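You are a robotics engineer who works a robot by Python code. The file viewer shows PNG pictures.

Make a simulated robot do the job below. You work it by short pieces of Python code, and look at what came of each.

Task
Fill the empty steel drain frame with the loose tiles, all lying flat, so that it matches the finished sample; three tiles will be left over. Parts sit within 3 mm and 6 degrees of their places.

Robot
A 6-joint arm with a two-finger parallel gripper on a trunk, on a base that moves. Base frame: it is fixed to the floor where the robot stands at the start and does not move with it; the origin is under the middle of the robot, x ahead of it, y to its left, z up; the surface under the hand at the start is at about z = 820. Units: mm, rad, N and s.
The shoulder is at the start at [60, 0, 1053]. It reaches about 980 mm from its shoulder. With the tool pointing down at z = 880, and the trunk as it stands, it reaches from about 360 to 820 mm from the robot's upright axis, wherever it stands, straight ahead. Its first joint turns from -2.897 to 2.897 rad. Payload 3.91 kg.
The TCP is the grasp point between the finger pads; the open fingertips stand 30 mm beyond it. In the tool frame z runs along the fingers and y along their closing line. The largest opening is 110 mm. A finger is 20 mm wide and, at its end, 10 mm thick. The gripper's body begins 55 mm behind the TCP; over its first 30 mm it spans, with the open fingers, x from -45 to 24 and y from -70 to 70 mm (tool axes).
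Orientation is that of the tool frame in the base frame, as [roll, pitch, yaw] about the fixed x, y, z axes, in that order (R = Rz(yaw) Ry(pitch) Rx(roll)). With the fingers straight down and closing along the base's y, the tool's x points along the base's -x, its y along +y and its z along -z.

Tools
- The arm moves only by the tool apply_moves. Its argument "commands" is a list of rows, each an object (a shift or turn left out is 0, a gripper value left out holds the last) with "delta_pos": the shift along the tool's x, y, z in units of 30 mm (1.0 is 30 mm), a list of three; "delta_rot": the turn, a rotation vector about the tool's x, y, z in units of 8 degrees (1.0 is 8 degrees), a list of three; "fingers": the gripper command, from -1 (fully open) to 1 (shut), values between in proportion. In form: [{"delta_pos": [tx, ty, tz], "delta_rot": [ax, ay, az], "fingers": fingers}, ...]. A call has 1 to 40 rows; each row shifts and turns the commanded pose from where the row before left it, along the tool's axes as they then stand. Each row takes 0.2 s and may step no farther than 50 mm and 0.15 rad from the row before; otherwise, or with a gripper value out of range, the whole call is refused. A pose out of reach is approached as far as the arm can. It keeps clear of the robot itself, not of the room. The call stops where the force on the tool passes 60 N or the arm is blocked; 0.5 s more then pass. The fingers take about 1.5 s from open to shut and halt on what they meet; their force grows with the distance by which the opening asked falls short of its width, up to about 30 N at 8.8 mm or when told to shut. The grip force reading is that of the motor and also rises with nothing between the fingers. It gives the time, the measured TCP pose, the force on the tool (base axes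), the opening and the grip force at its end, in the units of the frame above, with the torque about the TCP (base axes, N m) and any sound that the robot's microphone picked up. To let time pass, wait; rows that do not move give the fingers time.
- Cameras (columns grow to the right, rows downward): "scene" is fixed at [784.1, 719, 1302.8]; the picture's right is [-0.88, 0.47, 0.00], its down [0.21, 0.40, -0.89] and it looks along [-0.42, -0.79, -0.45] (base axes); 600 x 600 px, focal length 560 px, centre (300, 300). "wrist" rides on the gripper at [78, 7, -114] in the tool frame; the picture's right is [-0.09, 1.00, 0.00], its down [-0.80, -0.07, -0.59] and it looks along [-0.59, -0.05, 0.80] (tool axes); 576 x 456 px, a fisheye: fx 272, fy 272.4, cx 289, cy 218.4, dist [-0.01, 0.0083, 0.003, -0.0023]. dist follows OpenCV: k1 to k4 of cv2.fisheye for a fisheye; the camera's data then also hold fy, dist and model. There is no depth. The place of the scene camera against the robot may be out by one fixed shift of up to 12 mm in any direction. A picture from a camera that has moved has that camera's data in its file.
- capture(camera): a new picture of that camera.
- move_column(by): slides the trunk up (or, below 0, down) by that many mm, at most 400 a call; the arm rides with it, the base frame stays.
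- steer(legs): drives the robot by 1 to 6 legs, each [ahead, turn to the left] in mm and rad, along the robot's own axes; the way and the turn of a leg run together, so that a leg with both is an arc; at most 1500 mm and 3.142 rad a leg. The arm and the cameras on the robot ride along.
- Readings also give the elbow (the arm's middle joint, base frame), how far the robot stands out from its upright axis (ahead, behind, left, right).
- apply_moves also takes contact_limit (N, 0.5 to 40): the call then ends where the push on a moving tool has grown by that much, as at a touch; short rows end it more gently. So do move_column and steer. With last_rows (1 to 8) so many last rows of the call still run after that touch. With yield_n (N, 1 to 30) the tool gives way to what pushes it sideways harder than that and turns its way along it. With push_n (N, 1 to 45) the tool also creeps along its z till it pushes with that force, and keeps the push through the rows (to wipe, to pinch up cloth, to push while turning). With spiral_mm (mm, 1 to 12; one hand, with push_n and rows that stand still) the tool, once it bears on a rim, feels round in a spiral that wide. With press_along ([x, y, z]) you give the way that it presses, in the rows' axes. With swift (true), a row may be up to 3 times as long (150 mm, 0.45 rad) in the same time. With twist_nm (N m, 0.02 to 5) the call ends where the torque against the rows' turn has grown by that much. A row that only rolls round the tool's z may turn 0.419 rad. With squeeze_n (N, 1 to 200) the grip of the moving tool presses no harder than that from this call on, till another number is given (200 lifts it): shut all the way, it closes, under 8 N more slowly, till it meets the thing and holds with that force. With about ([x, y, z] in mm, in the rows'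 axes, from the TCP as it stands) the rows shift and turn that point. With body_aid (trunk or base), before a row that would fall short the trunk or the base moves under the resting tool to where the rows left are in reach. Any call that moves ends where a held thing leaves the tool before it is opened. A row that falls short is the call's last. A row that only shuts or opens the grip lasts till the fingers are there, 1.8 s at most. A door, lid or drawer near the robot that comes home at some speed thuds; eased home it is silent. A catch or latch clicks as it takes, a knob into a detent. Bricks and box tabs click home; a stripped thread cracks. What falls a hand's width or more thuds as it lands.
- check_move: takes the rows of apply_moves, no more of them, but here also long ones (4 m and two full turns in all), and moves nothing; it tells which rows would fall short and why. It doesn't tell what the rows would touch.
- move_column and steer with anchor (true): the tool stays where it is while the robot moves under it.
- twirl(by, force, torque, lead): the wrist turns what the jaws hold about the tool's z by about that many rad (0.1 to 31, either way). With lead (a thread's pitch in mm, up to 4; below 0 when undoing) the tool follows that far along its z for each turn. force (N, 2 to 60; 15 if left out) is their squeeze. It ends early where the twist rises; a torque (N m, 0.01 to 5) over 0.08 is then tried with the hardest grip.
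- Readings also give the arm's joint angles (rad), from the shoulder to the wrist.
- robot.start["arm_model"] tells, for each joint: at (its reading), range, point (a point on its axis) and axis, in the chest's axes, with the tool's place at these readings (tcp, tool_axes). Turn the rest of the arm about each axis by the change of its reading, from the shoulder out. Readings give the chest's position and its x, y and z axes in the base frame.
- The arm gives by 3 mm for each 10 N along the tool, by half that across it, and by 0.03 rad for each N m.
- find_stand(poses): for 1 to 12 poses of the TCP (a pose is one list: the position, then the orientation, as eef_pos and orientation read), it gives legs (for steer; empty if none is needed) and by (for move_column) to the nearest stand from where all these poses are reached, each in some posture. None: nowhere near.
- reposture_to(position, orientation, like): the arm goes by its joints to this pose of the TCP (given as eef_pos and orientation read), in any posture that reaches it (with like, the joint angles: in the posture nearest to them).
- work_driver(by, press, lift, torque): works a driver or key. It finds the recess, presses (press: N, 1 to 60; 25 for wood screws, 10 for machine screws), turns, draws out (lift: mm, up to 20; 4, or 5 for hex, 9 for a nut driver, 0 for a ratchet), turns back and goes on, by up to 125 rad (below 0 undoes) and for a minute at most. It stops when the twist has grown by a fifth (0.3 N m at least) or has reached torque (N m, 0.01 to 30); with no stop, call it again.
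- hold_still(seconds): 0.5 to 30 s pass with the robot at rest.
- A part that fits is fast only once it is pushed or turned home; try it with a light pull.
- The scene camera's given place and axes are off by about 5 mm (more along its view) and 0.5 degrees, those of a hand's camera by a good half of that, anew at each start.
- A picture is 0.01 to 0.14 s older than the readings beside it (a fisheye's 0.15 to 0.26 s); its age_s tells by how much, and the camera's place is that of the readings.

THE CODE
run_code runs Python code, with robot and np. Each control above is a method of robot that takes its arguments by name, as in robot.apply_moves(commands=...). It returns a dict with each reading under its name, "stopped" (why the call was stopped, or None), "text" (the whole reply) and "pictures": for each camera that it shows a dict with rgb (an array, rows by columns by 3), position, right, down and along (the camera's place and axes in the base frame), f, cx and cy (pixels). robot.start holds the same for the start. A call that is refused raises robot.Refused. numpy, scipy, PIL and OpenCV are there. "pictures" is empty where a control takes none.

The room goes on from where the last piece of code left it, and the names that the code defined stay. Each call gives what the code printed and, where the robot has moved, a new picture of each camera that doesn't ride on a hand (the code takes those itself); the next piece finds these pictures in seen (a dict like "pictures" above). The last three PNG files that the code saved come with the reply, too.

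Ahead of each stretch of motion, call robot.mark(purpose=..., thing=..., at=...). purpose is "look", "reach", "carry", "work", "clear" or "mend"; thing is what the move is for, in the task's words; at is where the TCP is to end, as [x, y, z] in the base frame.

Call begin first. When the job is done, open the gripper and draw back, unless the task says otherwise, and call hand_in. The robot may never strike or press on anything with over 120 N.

Request:
begin()

```text
The code runs in /workdir/runs/start0.
t: 0.0
eef_pos: [462.8, -173.4, 1070.4]
orientation: [-3.141, -0.001, -3.141]
wrist_force: [0.0, 0.2, -0.7]
moment: [0.0, -0.01, 0.01]
finger_gap: 110.2
finger_force: 0.1
joint angles: [0.407, 0.173, 0.0, 1.96, 0.0, 1.009, -0.407]
elbow: [156.9, -43.6, 1439.5]
trunk travel left (down, up): [-478.0, 132.0]
robot x, y, heading: [1.1, -1.9, -0.0]
stands out: [518.0, 260.0, 263.0, 263.0]
chest position: [-0.8, 0.2, 1052.6]
chest axes: [[1.0, 0.0, -0.0001], [0.0, 1.0, 0.0], [0.0001, 0.0, 1.0]]
at 0 s; pictures: scene
```

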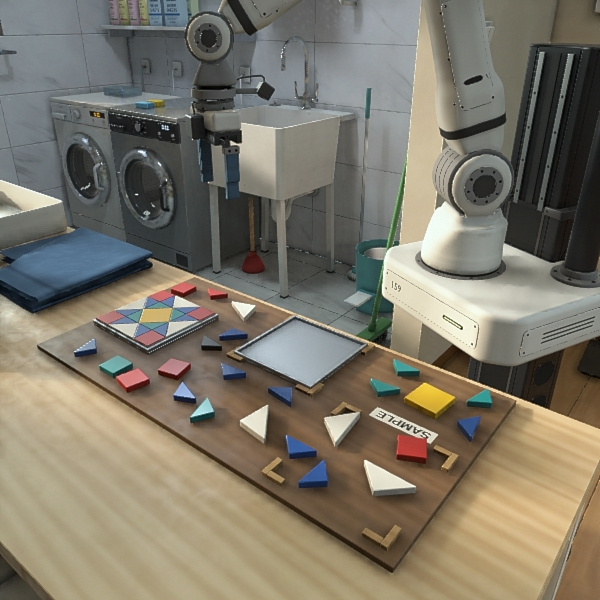

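```python
from PIL import Image
import cv2, json
print({k:(v if k not in('pictures',) else None) for k,v in robot.start.items()})
s=robot.capture(camera='scene'); w=robot.capture(camera='wrist')
print(s.keys()); 
for r in (s,w):
    for k,p in r['pictures'].items():
        print(k,{a:b for a,b in p.items() if a!='rgb'})
S0=s['pictures']['scene']; W0=w['pictures']['wrist']
Image.fromarray(S0['rgb']).crop((20,260,540,590)).resize((1560,990),Image.LANCZOS).save('s.png')
Image.fromarray(W0['rgb']).resize((1152,912),Image.LANCZOS).save('w.png')
```

```text
{'stopped': None, 'text': 't: 0.0\neef_pos: [462.8, -173.4, 1070.4]\norientation: [-3.141, -0.001, -3.141]\nwrist_force: [0.0, 0.2, -0.7]\nmoment: [0.0, -0.01, 0.01]\nfinger_gap: 110.2\nfinger_force: 0.1\njoint angles: [0.407, 0.173, 0.0, 1.96, 0.0, 1.009, -0.407]\nelbow: [156.9, -43.6, 1439.5]\ntrunk travel left (down, up): [-478.0, 132.0]\nrobot x, y, heading: [1.1, -1.9, -0.0]\nstands out: [518.0, 260.0, 263.0, 263.0]\nchest position: [-0.8, 0.2, 1052.6]\nchest axes: [[1.0, 0.0, -0.0001], [0.0, 1.0, 0.0], [0.0001, 0.0, 1.0]]', 't': 0.0, 'eef_pos': [462.8, -173.4, 1070.4], 'orientation': [-3.141, -0.001, -3.141], 'wrist_force': [0.0, 0.2, -0.7], 'moment': [0.0, -0.01, 0.01], 'finger_gap': 110.2, 'finger_force': 0.1, 'joint angles': [0.407, 0.173, 0.0, 1.96, 0.0, 1.009, -0.407], 'elbow': [156.9, -43.6, 1439.5], 'trunk travel left (down, up)': [-478.0, 132.0], 'robot x, y, heading': [1.1, -1.9, -0.0], 'stands out': [518.0, 260.0, 263.0, 263.0], 'chest position': [-0.8, 0.2, 1052.6], 'chest axes': [[1.0, 0.0, -0.0001], [0.0, 1.0, 0.0], [0.0001, 0.0, 1.0]], 'pictures': None, 'arm_model': {'at': [0.40666, 0.17261, 0.0, 1.9607, -0.00017, 1.00828, -0.40649], 'range': [[-2.86234, 2.86234], [-1.46608, 2.05949], [0.0, 0.0], [0.03491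, 2.56563], [-2.86234, 2.86234], [-2.00713, 2.00713], [-3.00197, 3.00197]], 'point': [[59.9, 0.0, -159.8], [59.9, 0.0, 0.2], [78.8, -8.2, 118.4], [157.2, -41.9, 387.7], [267.7, -89.5, 356.6], [463.2, -173.7, 222.4], [463.2, -173.7, 152.4]], 'axis': [[0.0001, 0.0, -1.0], [0.3955, 0.9185, 0.0], [0.0, 0.0, 0.0], [0.3955, 0.9185, 0.0], [0.777, -0.3346, -0.5333], [0.3955, 0.9185, 0.0], [0.0001, -0.0001, -1.0]], 'slides': [False, False, False, False, False, False, False], 'tcp': [463.2, -173.7, 17.4], 'tool_axes': [[-1.0, 0.0, -0.0001], [0.0, 1.0, -0.0001], [0.0001, -0.0001, -1.0]]}}
dict_keys(['stopped', 'text', 'taken', 'pictures'])
scene {'position': array([ 784.1,  719. , 1302.8]), 'right': array([-0.8836,  0.4682,  0.    ]), 'down': array([ 0.2127,  0.4014, -0.8909]), 'along': array([-0.4171, -0.7872, -0.4543]), 'f': 560.5, 'cx': 300.0, 'cy': 300.0, 'age_s': 0.046}
wrist {'position': array([ 385., -168., 1183.]), 'right': array([ 0.0888,  0.996 , -0.    ]), 'down': array([ 0.8016, -0.0714,  0.5935]), 'along': array([ 0.5912, -0.0527, -0.8048]), 'f': 272.0, 'cx': 289.0, 'cy': 218.4, 'fy': 272.4, 'dist': array([-0.01  ,  0.0083,  0.003 , -0.0023]), 'model': 'fisheye', 'age_s': 0.165}
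at 0 s; pictures: s.png, w.png
```

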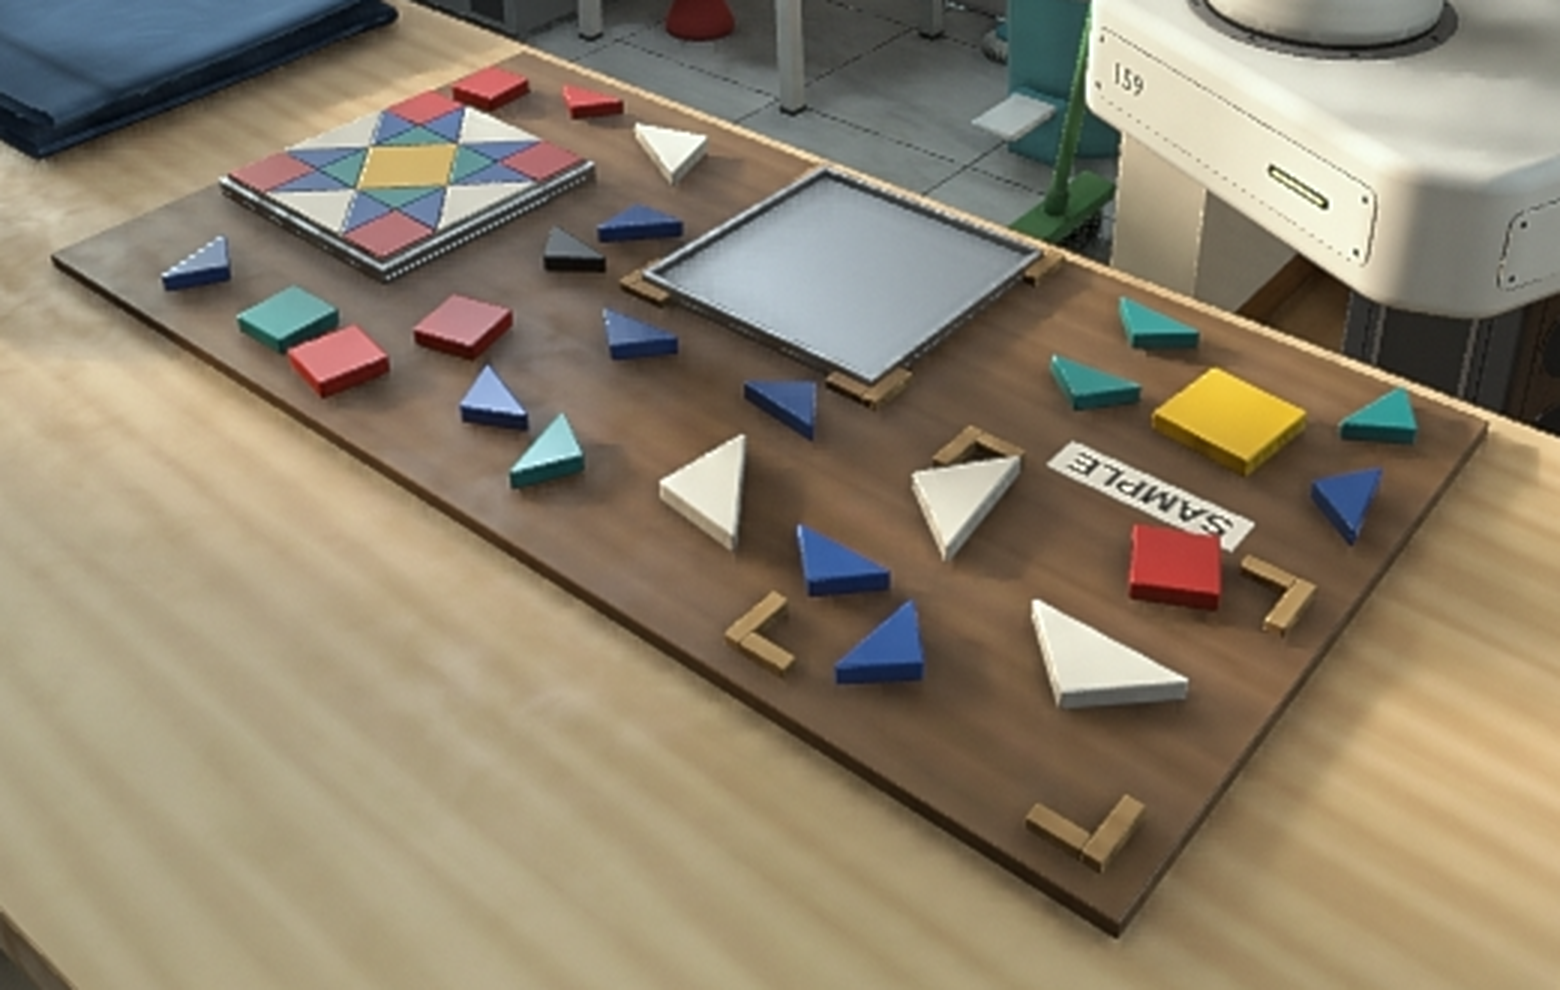

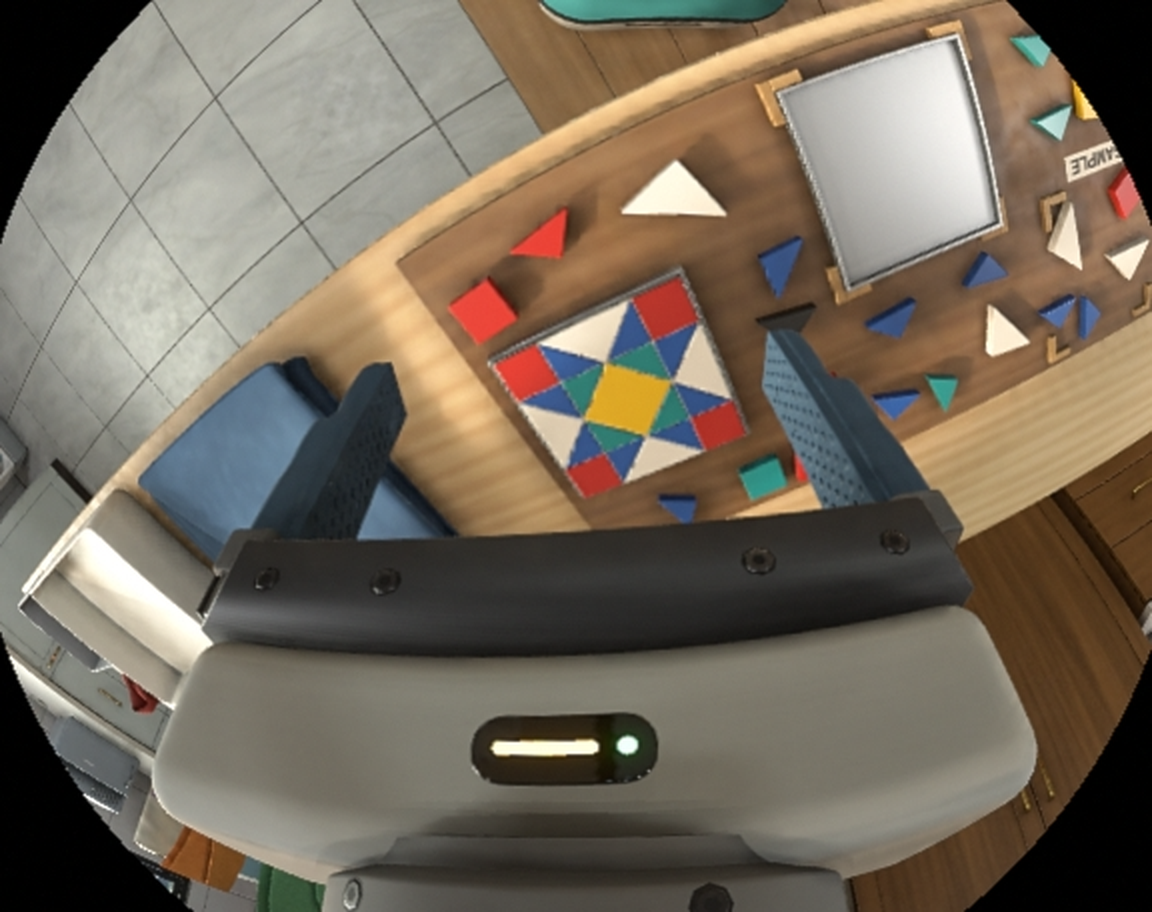

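```python
def project(P,cam):
    P=np.asarray(P,float)
    d=P-np.asarray(cam['position'],float)
    x=d@np.asarray(cam['right']); y=d@np.asarray(cam['down']); z=d@np.asarray(cam['along'])
    if cam.get('model')=='fisheye':
        r=np.hypot(x,y); th=np.arctan2(r,z); k=cam['dist']
        td=th*(1+k[0]*th**2+k[1]*th**4+k[2]*th**6+k[3]*th**8)
        s=td/np.maximum(r,1e-9)
        return np.stack([cam['cx']+cam['f']*x*s, cam['cy']+cam['fy']*y*s],-1)
    return np.stack([cam['cx']+cam['f']*x/z, cam['cy']+cam['f']*y/z],-1)
def ray(uv,cam):
    uv=np.asarray(uv,float)
    a=(uv[...,0]-cam['cx'])/cam['f']; b=(uv[...,1]-cam['cy'])/cam.get('fy',cam['f'])
    if cam.get('model')=='fisheye':
        td=np.hypot(a,b); th=td.copy(); k=cam['dist']
        for _ in range(15):
            th=td/(1+k[0]*th**2+k[1]*th**4+k[2]*th**6+k[3]*th**8)
        s=np.sin(th)/np.maximum(td,1e-9); x,y,z=a*s,b*s,np.cos(th)
    else: x,y,z=a,b,np.ones_like(a)
    d=x[...,None]*np.asarray(cam['right'])+y[...,None]*np.asarray(cam['down'])+z[...,None]*np.asarray(cam['along'])
    return d/np.linalg.norm(d,axis=-1,keepdims=True)
def backp(uv,cam,z):
    d=ray(uv,cam); o=np.asarray(cam['position'],float)
    t=(z-o[2])/d[...,2]
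    return o+d*t[...,None]
def rect(cam,z,x0,x1,y0,y1,res=2.0,interp=cv2.INTER_CUBIC):
    # picture: columns = +y, rows = +x
    xs=x0+(np.arange(int((x1-x0)*res))+.5)/res; ys=y0+(np.arange(int((y1-y0)*res))+.5)/res
    X,Y=np.meshgrid(xs,ys,indexing='ij')
    uv=project(np.stack([X,Y,np.full_like(X,z)],-1),cam).astype(np.float32)
    return cv2.remap(cam['rgb'],uv[...,0],uv[...,1],interp)
def grid(img,x0,y0,res,step=50):
    img=img.copy(); H,W=img.shape[:2]
    for x in range(int(np.ceil(x0/step))*step,int(x0+H/res),step):
        r=int((x-x0)*res); cv2.line(img,(0,r),(12,r),(255,255,0),1); cv2.putText(img,str(x),(14,r+4),0,0.45,(255,255,0),1)
        for y in range(int(np.ceil(y0/step))*step,int(y0+W/res),step):
            c=int((y-y0)*res); cv2.drawMarker(img,(c,r),(255,255,0),cv2.MARKER_CROSS,5,1)
    for y in range(int(np.ceil(y0/step))*step,int(y0+W/res),step):
        c=int((y-y0)*res); cv2.putText(img,str(y),(c-12,14),0,0.45,(255,255,0),1)
    return img
a=rect(S0,830,250,800,-400,500,1.8); b=rect(W0,830,250,800,-400,500,1.8)
Image.fromarray(grid(a,250,-400,1.8)).save('s.png');Image.fromarray(grid(b,250,-400,1.8)).save('w.png')
```

```text
at 0 s; pictures: s.png, w.png
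```

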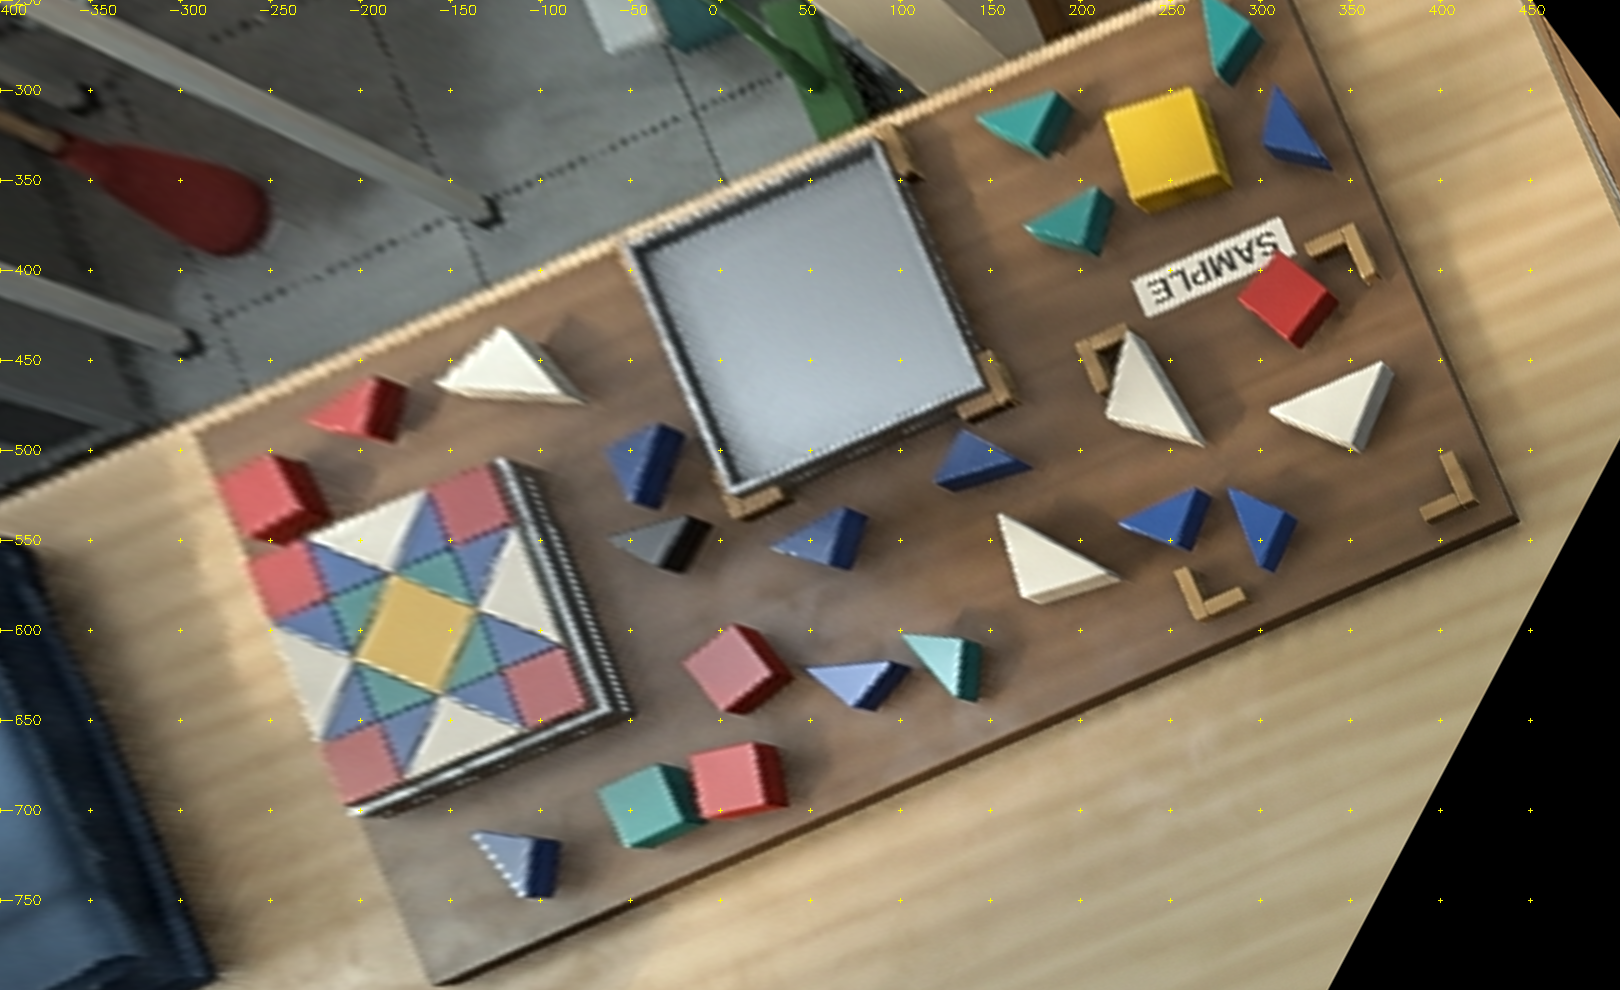

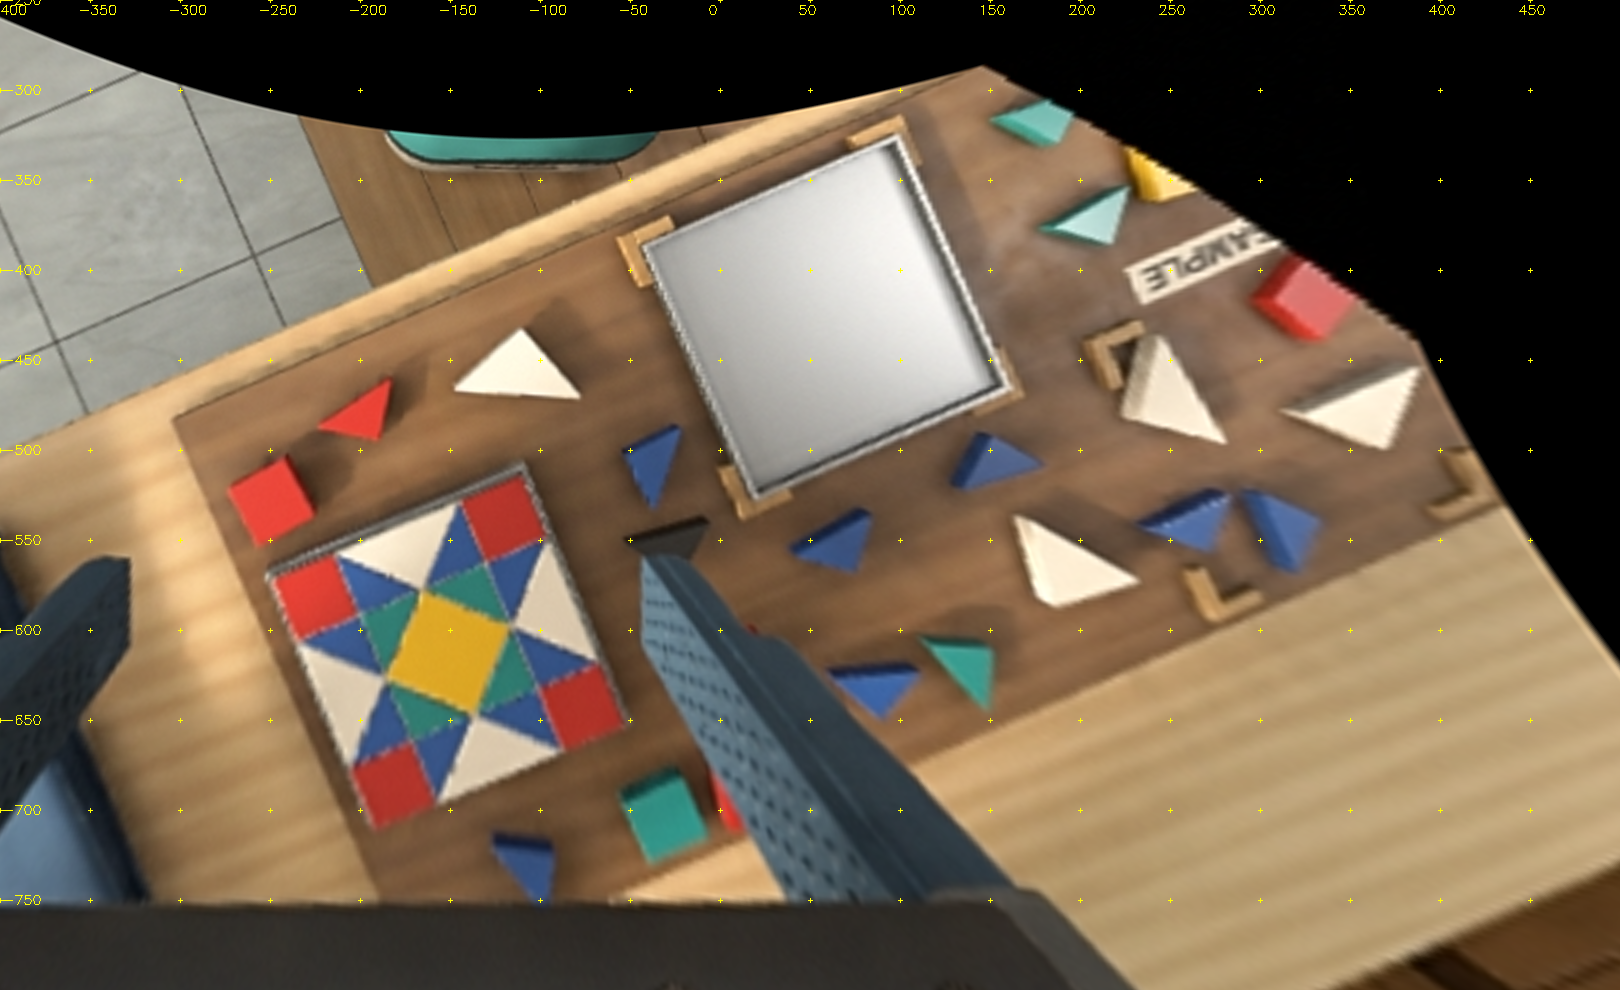

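```python
import time
def avgcap(name,n=6):
    ps=[robot.capture(camera=name)['pictures'][name] for _ in range(n)]
    p=dict(ps[-1]); st=np.stack([q['rgb'].astype(np.float32) for q in ps]); 
    p['rgbf']=st.mean(0); p['rgb']=np.clip(p['rgbf']+.5,0,255).astype(np.uint8); p['sd']=st.std(0).mean()
    p['allpos']=[q['position'] for q in ps]; p['allalong']=[q['along'] for q in ps]
    return p
t0=time.time(); S0=avgcap('scene'); W0=avgcap('wrist'); print(time.time()-t0,S0['sd'],W0['sd'],W0['allpos'],W0['allalong'])
def zoom(p,box,k,name):
    Image.fromarray(p['rgb']).crop(box).resize(((box[2]-box[0])*k,(box[3]-box[1])*k),Image.BICUBIC).save(name)
zoom(S0,(85,275,235,365),9,'a.png'); zoom(S0,(220,305,385,405),9,'b.png'); zoom(W0,(215,70,415,265),6,'c.png')
```

```text
6.188891649246216 0.66299284 4.0294714 [array([ 385., -168., 1183.]), array([ 385., -168., 1183.]), array([ 385., -168., 1183.]), array([ 385., -168., 1183.]), array([ 385., -168., 1183.]), array([ 385., -168., 1183.])] [array([ 0.5912, -0.0527, -0.8048]), array([ 0.5912, -0.0527, -0.8048]), array([ 0.5912, -0.0527, -0.8048]), array([ 0.5912, -0.0527, -0.8048]), array([ 0.5912, -0.0527, -0.8048]), array([ 0.5912, -0.0527, -0.8048])]
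at 0 s; pictures: a.png, b.png, c.png
```

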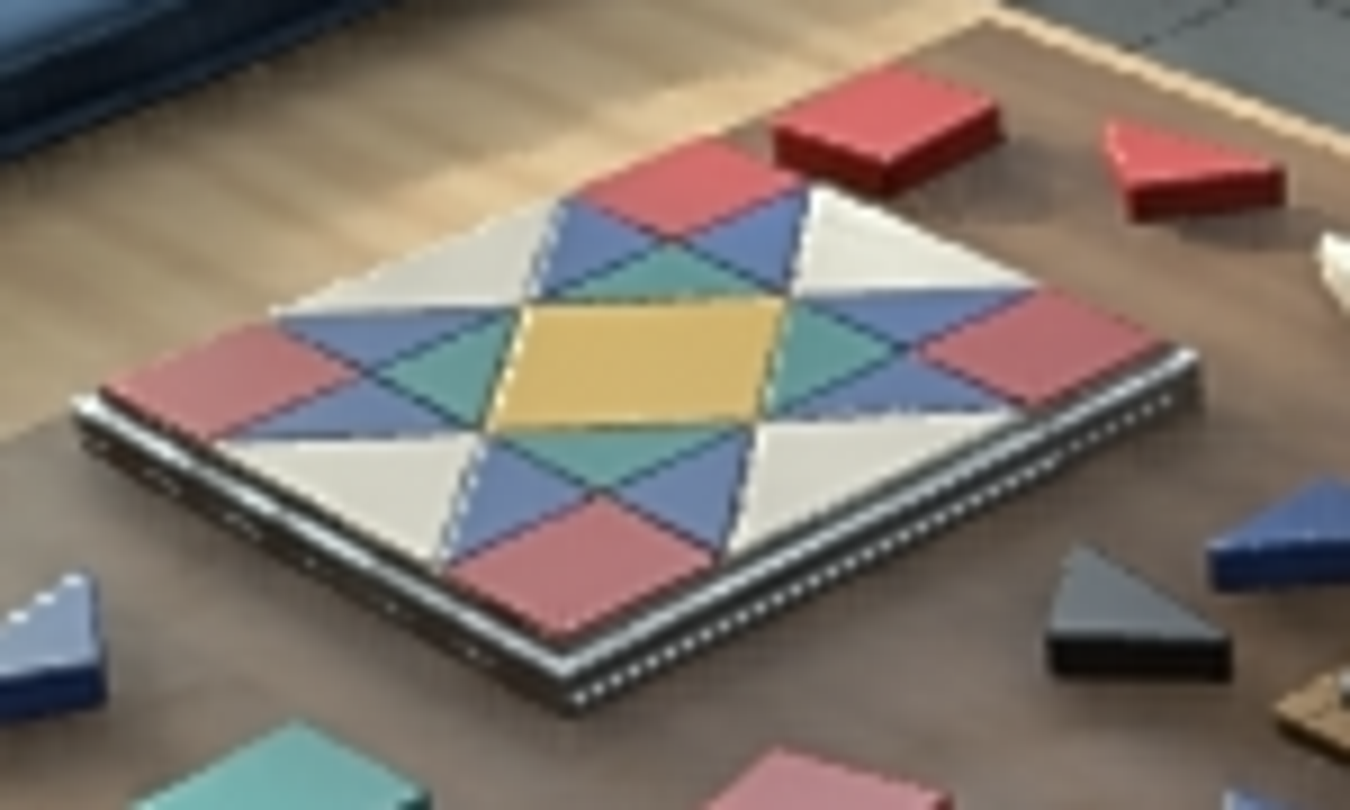

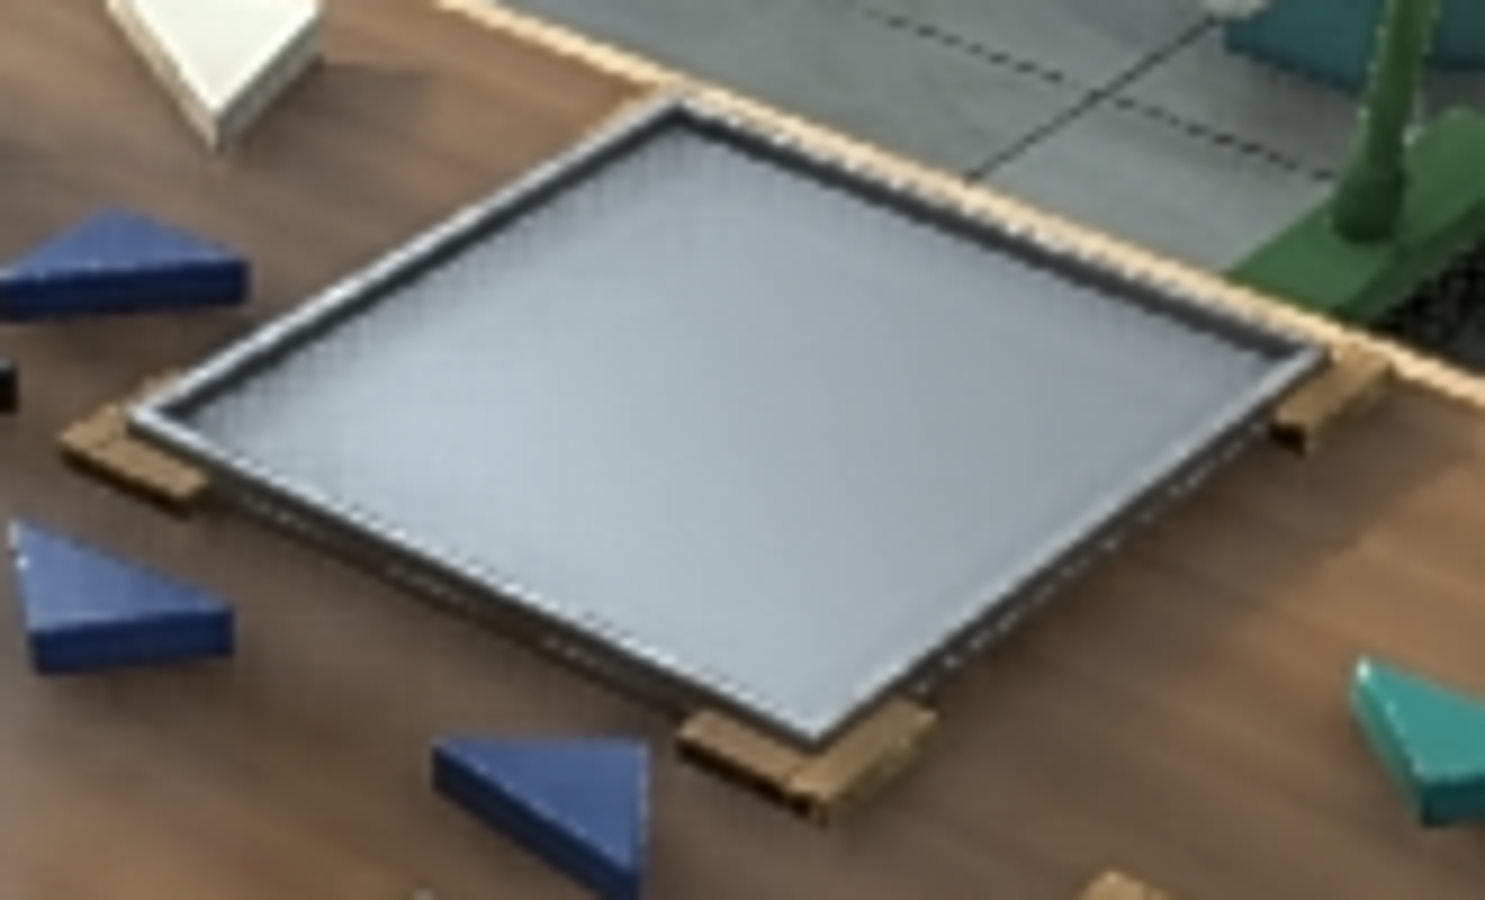

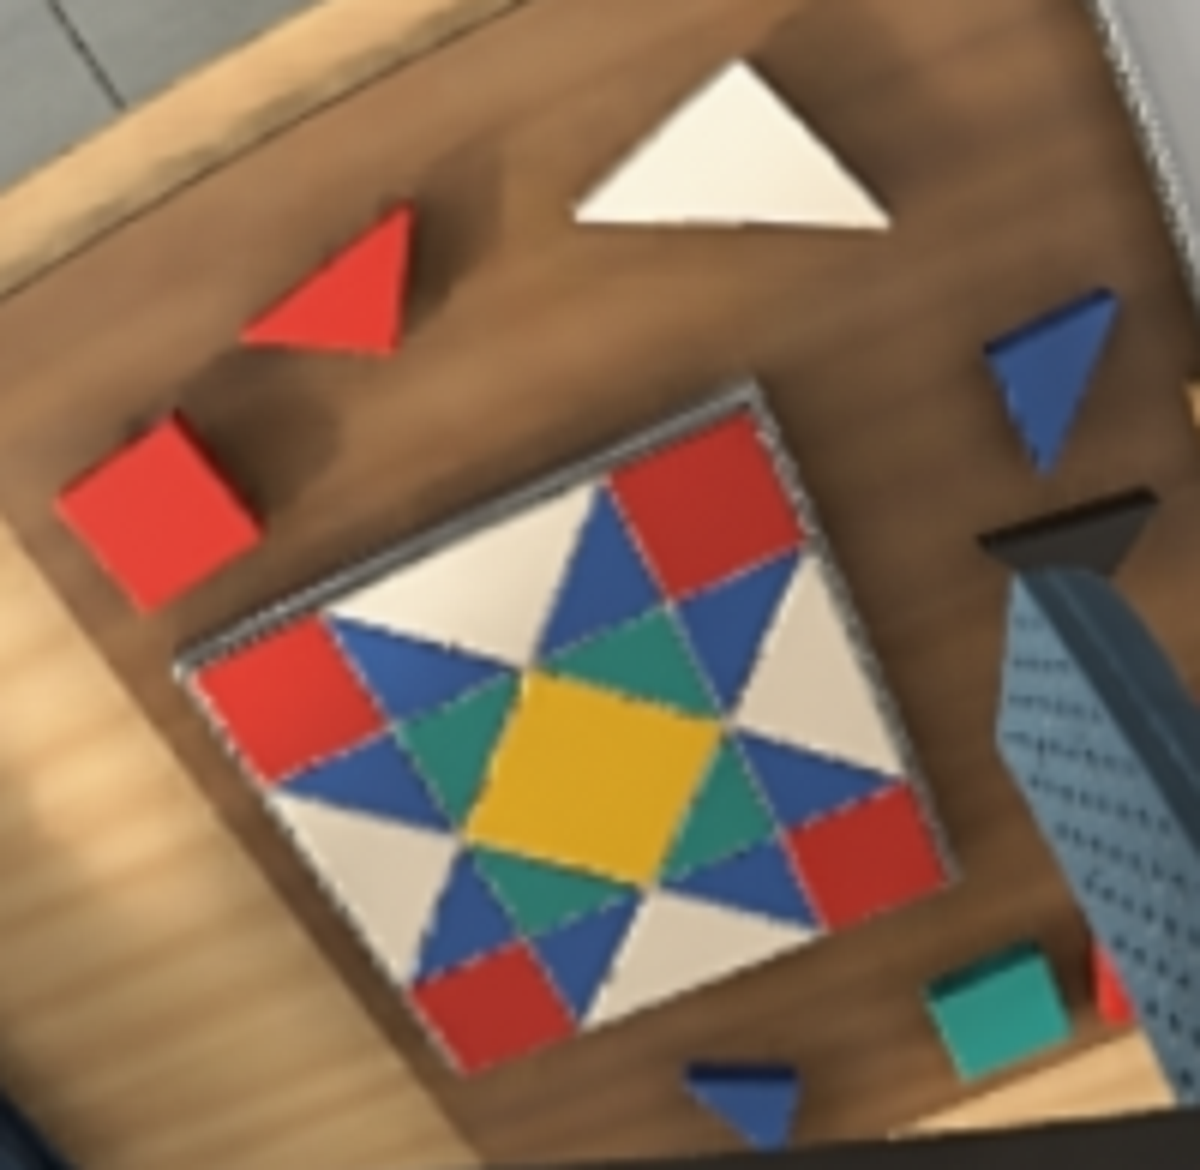

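```python
def tri(obs):
    A=np.zeros((3,3)); b=np.zeros(3); L=[]
    for uv,cam in obs:
        d=ray(np.array(uv,float),cam); o=np.asarray(cam['position'],float); M=np.eye(3)-np.outer(d,d); A+=M; b+=M@o; L.append((M,o))
    p=np.linalg.solve(A,b); return p,[round(float(np.linalg.norm(M@(p-o))),2) for M,o in L]
fa=lambda u,v:(85+u/9-.5,275+v/9-.5); fb=lambda u,v:(220+u/9-.5,305+v/9-.5); fc=lambda u,v:(215+u/6-.5,70+v/6-.5)
np.set_printoptions(precision=2,suppress=True,linewidth=160)
pts={'y1':((787,295),(528,668)),'y2':((760,420),(725,720)),'y3':((485,432),(652,888)),'y4':((525,303),(463,840)),
 'rimA':((1195,352),(753,388)),'redtop_near':((885,160),(255,535)),'redtop_r':((1000,105),(172,420)),'redtop_far':((900,66),(55,505)),'redtop_l':((775,128),(147,615)),
 'rtri1':((1108,120),(240,342)),'rtri2':((1285,168),(412,205)),'rtri3':((1130,185),(393,355))}
P={}
for k,(a,b) in pts.items():
    P[k],e=tri([(fa(*a),S0),(fc(*b),W0)]); print(k,P[k],e)
for a,b in(('y1','y2'),('y2','y3'),('y3','y4'),('y4','y1'),('redtop_near','redtop_r'),('redtop_r','redtop_far'),('redtop_far','redtop_l'),('redtop_l','redtop_near')): print(a,b,np.linalg.norm(P[a]-P[b]))
# thickness from the scene camera
for top,bot in(((885,160),(885,198)),((1130,185),(1130,222)),((1048,637),(1048,677))):
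    p=backp(np.array(fa(*top)),S0,836)
    zs=np.linspace(815,836,211); uv=project(np.c_[np.full(211,p[0]),np.full(211,p[1]),zs],S0); i=np.argmin(abs(uv[:,1]-fa(*bot)[1])); print('thick',836-zs[i])
for z in(832,835,838):
    c=np.array([backp(np.array(fb(*q)),S0,z) for q in((675,92),(1330,350),(815,748),(128,415))]); print(z,c[:,:2].tolist(),np.linalg.norm(c-np.roll(c,1,0),axis=1))
```

```text
y1 [ 572.67 -165.31  839.31] [0.08, 0.08]
y2 [ 591.43 -117.9   839.23] [0.5, 0.5]
y3 [ 639.23 -136.69  840.33] [0.45, 0.45]
y4 [ 619.81 -184.71  840.38] [0.39, 0.39]
rimA [ 507.32 -110.56  836.  ] [0.89, 0.89]
redtop_near [ 534.34 -226.27  833.65] [0.01, 0.01]
redtop_r [ 503.98 -241.27  833.24] [0.2, 0.2]
redtop_far [ 518.85 -270.96  834.4 ] [2.01, 2.01]
redtop_l [ 551.01 -254.78  833.38] [1.44, 1.44]
rtri1 [ 486.65 -222.82  833.79] [0.36, 0.36]
rtri2 [ 460.67 -182.56  833.64] [0.93, 0.93]
rtri3 [ 493.37 -189.56  834.41] [0.12, 0.12]
y1 y2 50.987381718397955
y2 y3 51.36810139594017
y3 y4 51.79860930559641
y4 y1 50.98126862718793
redtop_near redtop_r 33.86611780862473
redtop_r redtop_far 33.22313155547323
redtop_far redtop_l 36.01437966868104
redtop_l redtop_near 33.02231897239185
thick 8.899999999999977
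thick 8.600000000000023
thick 8.200000000000045
832 [[387.0765313616631, -50.96552796157425], [328.2093197002228, 89.25033638266962], [467.05941500057946, 151.03279566333606], [525.7757465603701, 9.10133888470125]] [151.15 152.07 151.98 153.6 ]
835 [[389.6064175254588, -46.05920556589717], [331.11431553900644, 93.26318470648437], [469.07963962886805, 154.65195796794524], [527.421822941676, 13.624907243549842]] [150.18 151.1  151.01 152.62]
838 [[392.13630368925453, -41.15288317022021], [334.01931137779, 97.27603303029912], [471.0998642571566, 158.2711202725544], [529.0678993229822, 18.14847560239832]] [149.22 150.13 150.04 151.64]
at 0 s; pictures: none, as the robot has not moved
```

```python
from scipy.spatial.transform import Rotation as Rot
R0=np.diag([-1.,1.,-1.])
def Rpsi(psi): return Rot.from_euler('z',psi).as_matrix()@R0
def Rof(r): return Rot.from_euler('xyz',r['orientation']).as_matrix()
def psiof(R): return np.arctan2(-R[0,1],R[1,1])
def gapcmd(g): return float(np.clip(1-g/55.,-1,1))
def mkrows(p0,Rs0,poses,fing=None):
    rows=[]; p=np.array(p0,float); R=Rs0.copy()
    for i,(q,Q) in enumerate(poses):
        row={'delta_pos':(R.T@(np.array(q)-p)/30).tolist(),'delta_rot':(Rot.from_matrix(R.T@Q).as_rotvec()/np.radians(8)).tolist()}
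        if fing is not None:
            f=fing[i] if isinstance(fing,(list,tuple)) else fing
            if f is not None: row['fingers']=f
        rows.append(row); p=np.array(q,float); R=Q
    return rows
LAST=robot.start
p0=np.array(LAST['eef_pos']); Rs=Rof(LAST)
for name,q,psi in(('red1',(527,-248,860),26),('corner near',(357,83,864),23),('corner near',(357,83,864),113),('corner near',(357,83,864),-157),('teal',(320,178,860),0),('teal',(273,288,860),0),('blue far',(725,-108,860),0),('white',(475,355,860),0),('corner near hi',(357,83,900),23)):
    r=robot.check_move(commands=mkrows(p0,Rs,[(q,Rpsi(np.radians(psi)))]))
    print(name,psi,r['text'])
print(r.keys())
```

```text
red1 26 every row is in reach
corner near 23 every row is in reach
corner near 113 every row is in reach
corner near -157 every row is in reach
teal 0 every row is in reach
teal 0 every row is in reach
blue far 0 every row is in reach
white 0 every row is in reach
corner near hi 23 every row is in reach
dict_keys(['stopped', 'text', 'every row is in reach', 'pictures'])
at 0 s; pictures: scene
```

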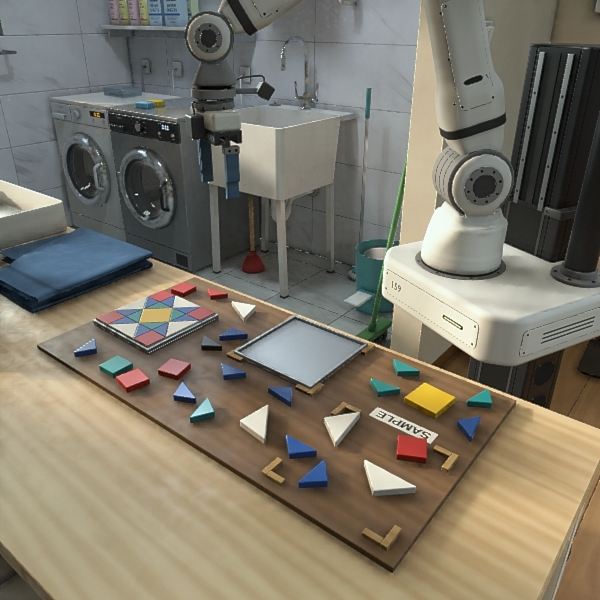

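```python
CMD={'p':np.array(robot.start['eef_pos'],float),'R':Rof(robot.start),'gap':110.}
LOG=[]; VIEWS=[]
def ease(s): return s*s*(3-2*s)
def send(poses,fing=None,**kw):
    global LAST
    rows=mkrows(CMD['p'],CMD['R'],poses,fing)
    r=robot.apply_moves(commands=rows,**kw); LAST=r
    CMD['p']=np.array(poses[-1][0],float); CMD['R']=poses[-1][1]
    e=np.array(r['eef_pos'])-CMD['p']; er=Rot.from_matrix(Rof(r)@CMD['R'].T).as_rotvec()
    LOG.append(dict(cmd=CMD['p'].copy(),R=CMD['R'].copy(),r={k:v for k,v in r.items() if k!='pictures'}))
    print('t',r['t'],'n',len(rows),'pos',r['eef_pos'],'err',e,'rot err(mrad)',er*1000,'F',r['wrist_force'],'gap',r['finger_gap'],r['finger_force'],'stopped',r['stopped'])
    return r
def line(q,psi,n=None,vmax=40,wmax=0.13):
    p=CMD['p']; a=psiof(CMD['R']); q=np.array(q,float)
    if n is None: n=int(max(2,np.ceil(1.5*np.linalg.norm(q-p)/vmax),np.ceil(1.5*abs(psi-a)/wmax)))
    return [(p+(q-p)*ease((i+1)/n),Rpsi(a+(psi-a)*ease((i+1)/n))) for i in range(n)]
def view(tag,n=6):
    p=avgcap('wrist',n); p['tag']=tag; p['eef']=np.array(LAST['eef_pos'],float); p['ori']=np.array(LAST['orientation']); p['gap']=LAST['finger_gap']; p['read']={k:v for k,v in LAST.items() if k not in('pictures','arm_model')}
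    VIEWS.append(p); return p
LAST=robot.start; W0=view('start')
robot.mark(purpose='reach',thing='red square tile',at=[527,-248,860])
r=send(line((505,-222,965),np.radians(17)),gapcmd(75))
print(r['text'])
W1=view('way1'); print(W1['position'],W1['along'])
Image.fromarray(W1['rgb']).resize((1152,912),Image.BICUBIC).save('w.png')
```

```text
t 1.5 n 5 pos [505.5, -221.9, 964.1] err [ 0.5  0.1 -0.9] rot err(mrad) [ 3.36 -2.11 -0.11] F [0.0, -1.0, 0.8] gap 74.7 0.1 stopped None
t: 1.5
eef_pos: [505.5, -221.9, 964.1]
orientation: [3.139, 0.003, -2.845]
wrist_force: [0.0, -1.0, 0.8]
moment: [0.01, -0.03, 0.01]
finger_gap: 74.7
finger_force: 0.1
joint angles: [0.466, 0.438, 0.0, 1.897, 0.003, 0.805, -0.764]
elbow: [239.1, -90.6, 1397.8]
joints allow a turn about the tool's z of: [3.665, -2.269]
trunk travel left (down, up): [-478.0, 132.0]
robot x, y, heading: [1.1, -1.9, -0.0]
stands out: [563.0, 260.0, 263.0, 283.0]
chest position: [-0.8, 0.2, 1052.6]
chest axes: [[1.0, 0.0, -0.0002], [0.0, 1.0, 0.0], [0.0002, 0.0, 1.0]]
[ 427.1 -239.  1077.6] [ 0.58  0.13 -0.8 ]
at 2 s; pictures: scene, w.png
```

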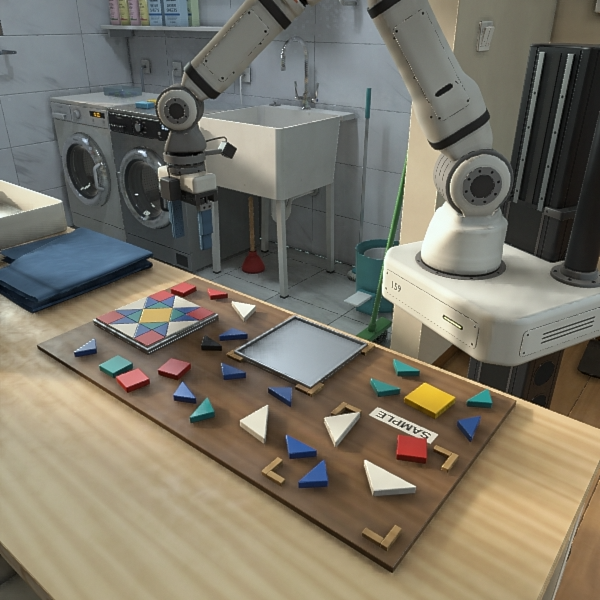

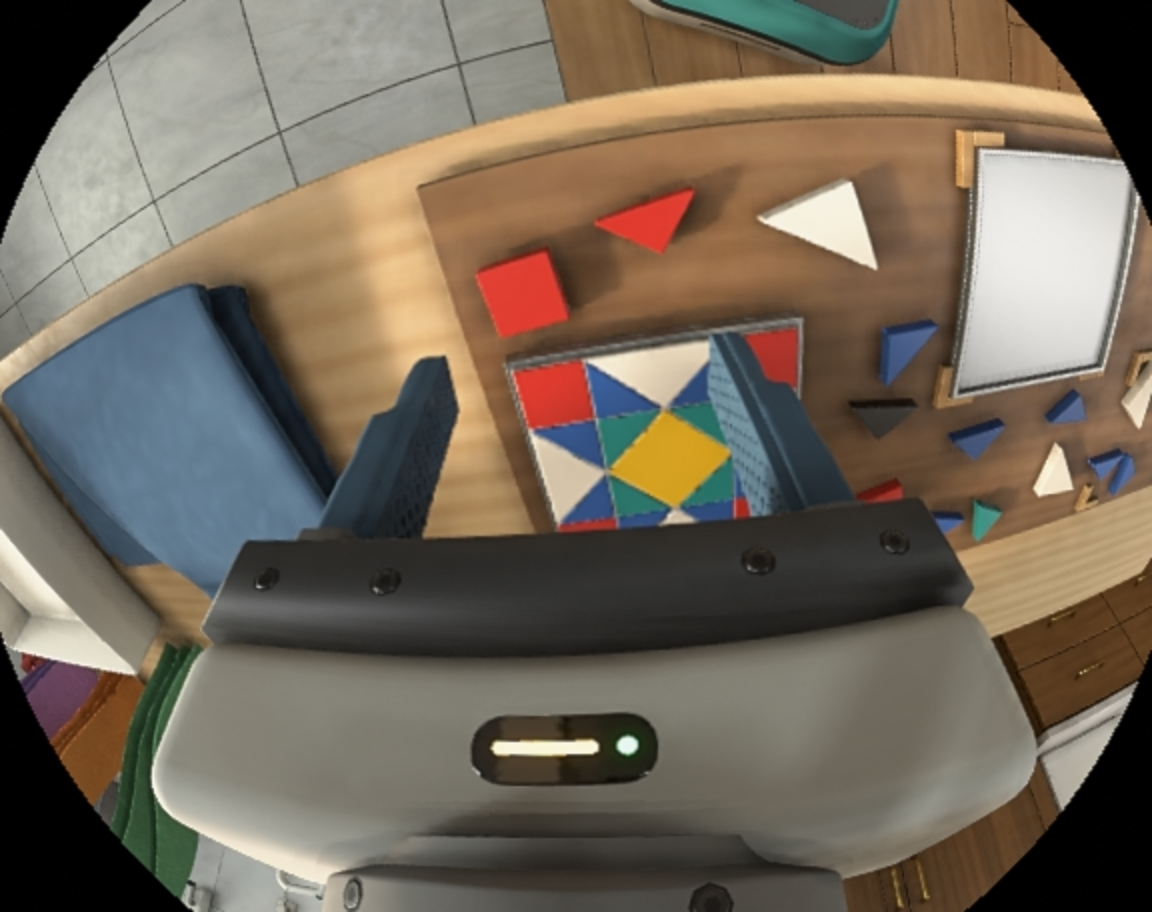

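```python
r=send(line((527,-248,886),np.radians(26.3),n=4),gapcmd(52))
W2=view('red1 hover'); print(r['text'])
np.set_printoptions(precision=4)
for v in VIEWS:
    R=Rot.from_euler('xyz',v['ori']).as_matrix(); print(R.T@(v['position']-v['eef']),R.T@v['right'],R.T@v['down'],R.T@v['along'])
np.set_printoptions(precision=2)
Image.fromarray(W2['rgb']).resize((1152,912),Image.BICUBIC).save('w.png')
zoom(W2,(200,110,420,290),6,'c.png')
```

```text
t 2.8 n 4 pos [528.6, -248.2, 886.6] err [ 1.6 -0.2  0.6] rot err(mrad) [ 1.23 -3.85 -4.43] F [-0.1, 0.9, -0.5] gap 51.9 0.0 stopped None
t: 2.8
eef_pos: [528.6, -248.2, 886.6]
orientation: [-3.141, 0.004, -2.687]
wrist_force: [-0.1, 0.9, -0.5]
moment: [-0.04, 0.02, -0.02]
finger_gap: 51.9
finger_force: 0.0
joint angles: [0.487, 0.627, 0.0, 1.831, 0.003, 0.681, -0.946]
elbow: [294.7, -122.8, 1355.1]
joints allow a turn about the tool's z of: [3.84, -1.92]
trunk travel left (down, up): [-478.0, 132.0]
robot x, y, heading: [1.1, -1.9, -0.0]
stands out: [586.0, 260.0, 263.0, 308.0]
chest position: [-0.8, 0.3, 1052.6]
chest axes: [[1.0, 0.0, -0.0001], [0.0, 1.0, -0.0001], [0.0001, 0.0001, 1.0]]
[  77.9093    5.3794 -112.5254] [-0.0894  0.9959 -0.0007] [-0.801  -0.0722 -0.5943] [-0.592  -0.0526  0.8042]
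[  79.6337    6.8549 -113.722 ] [-0.0859  0.9963  0.0016] [-0.8013 -0.0682 -0.5944] [-0.5921 -0.0524  0.8041]
[  79.2291    7.9326 -112.8225] [-0.0861  0.9963  0.001 ] [-0.802  -0.0687 -0.5935] [-0.5912 -0.052   0.8049]
at 3 s; pictures: scene, w.png, c.png
```

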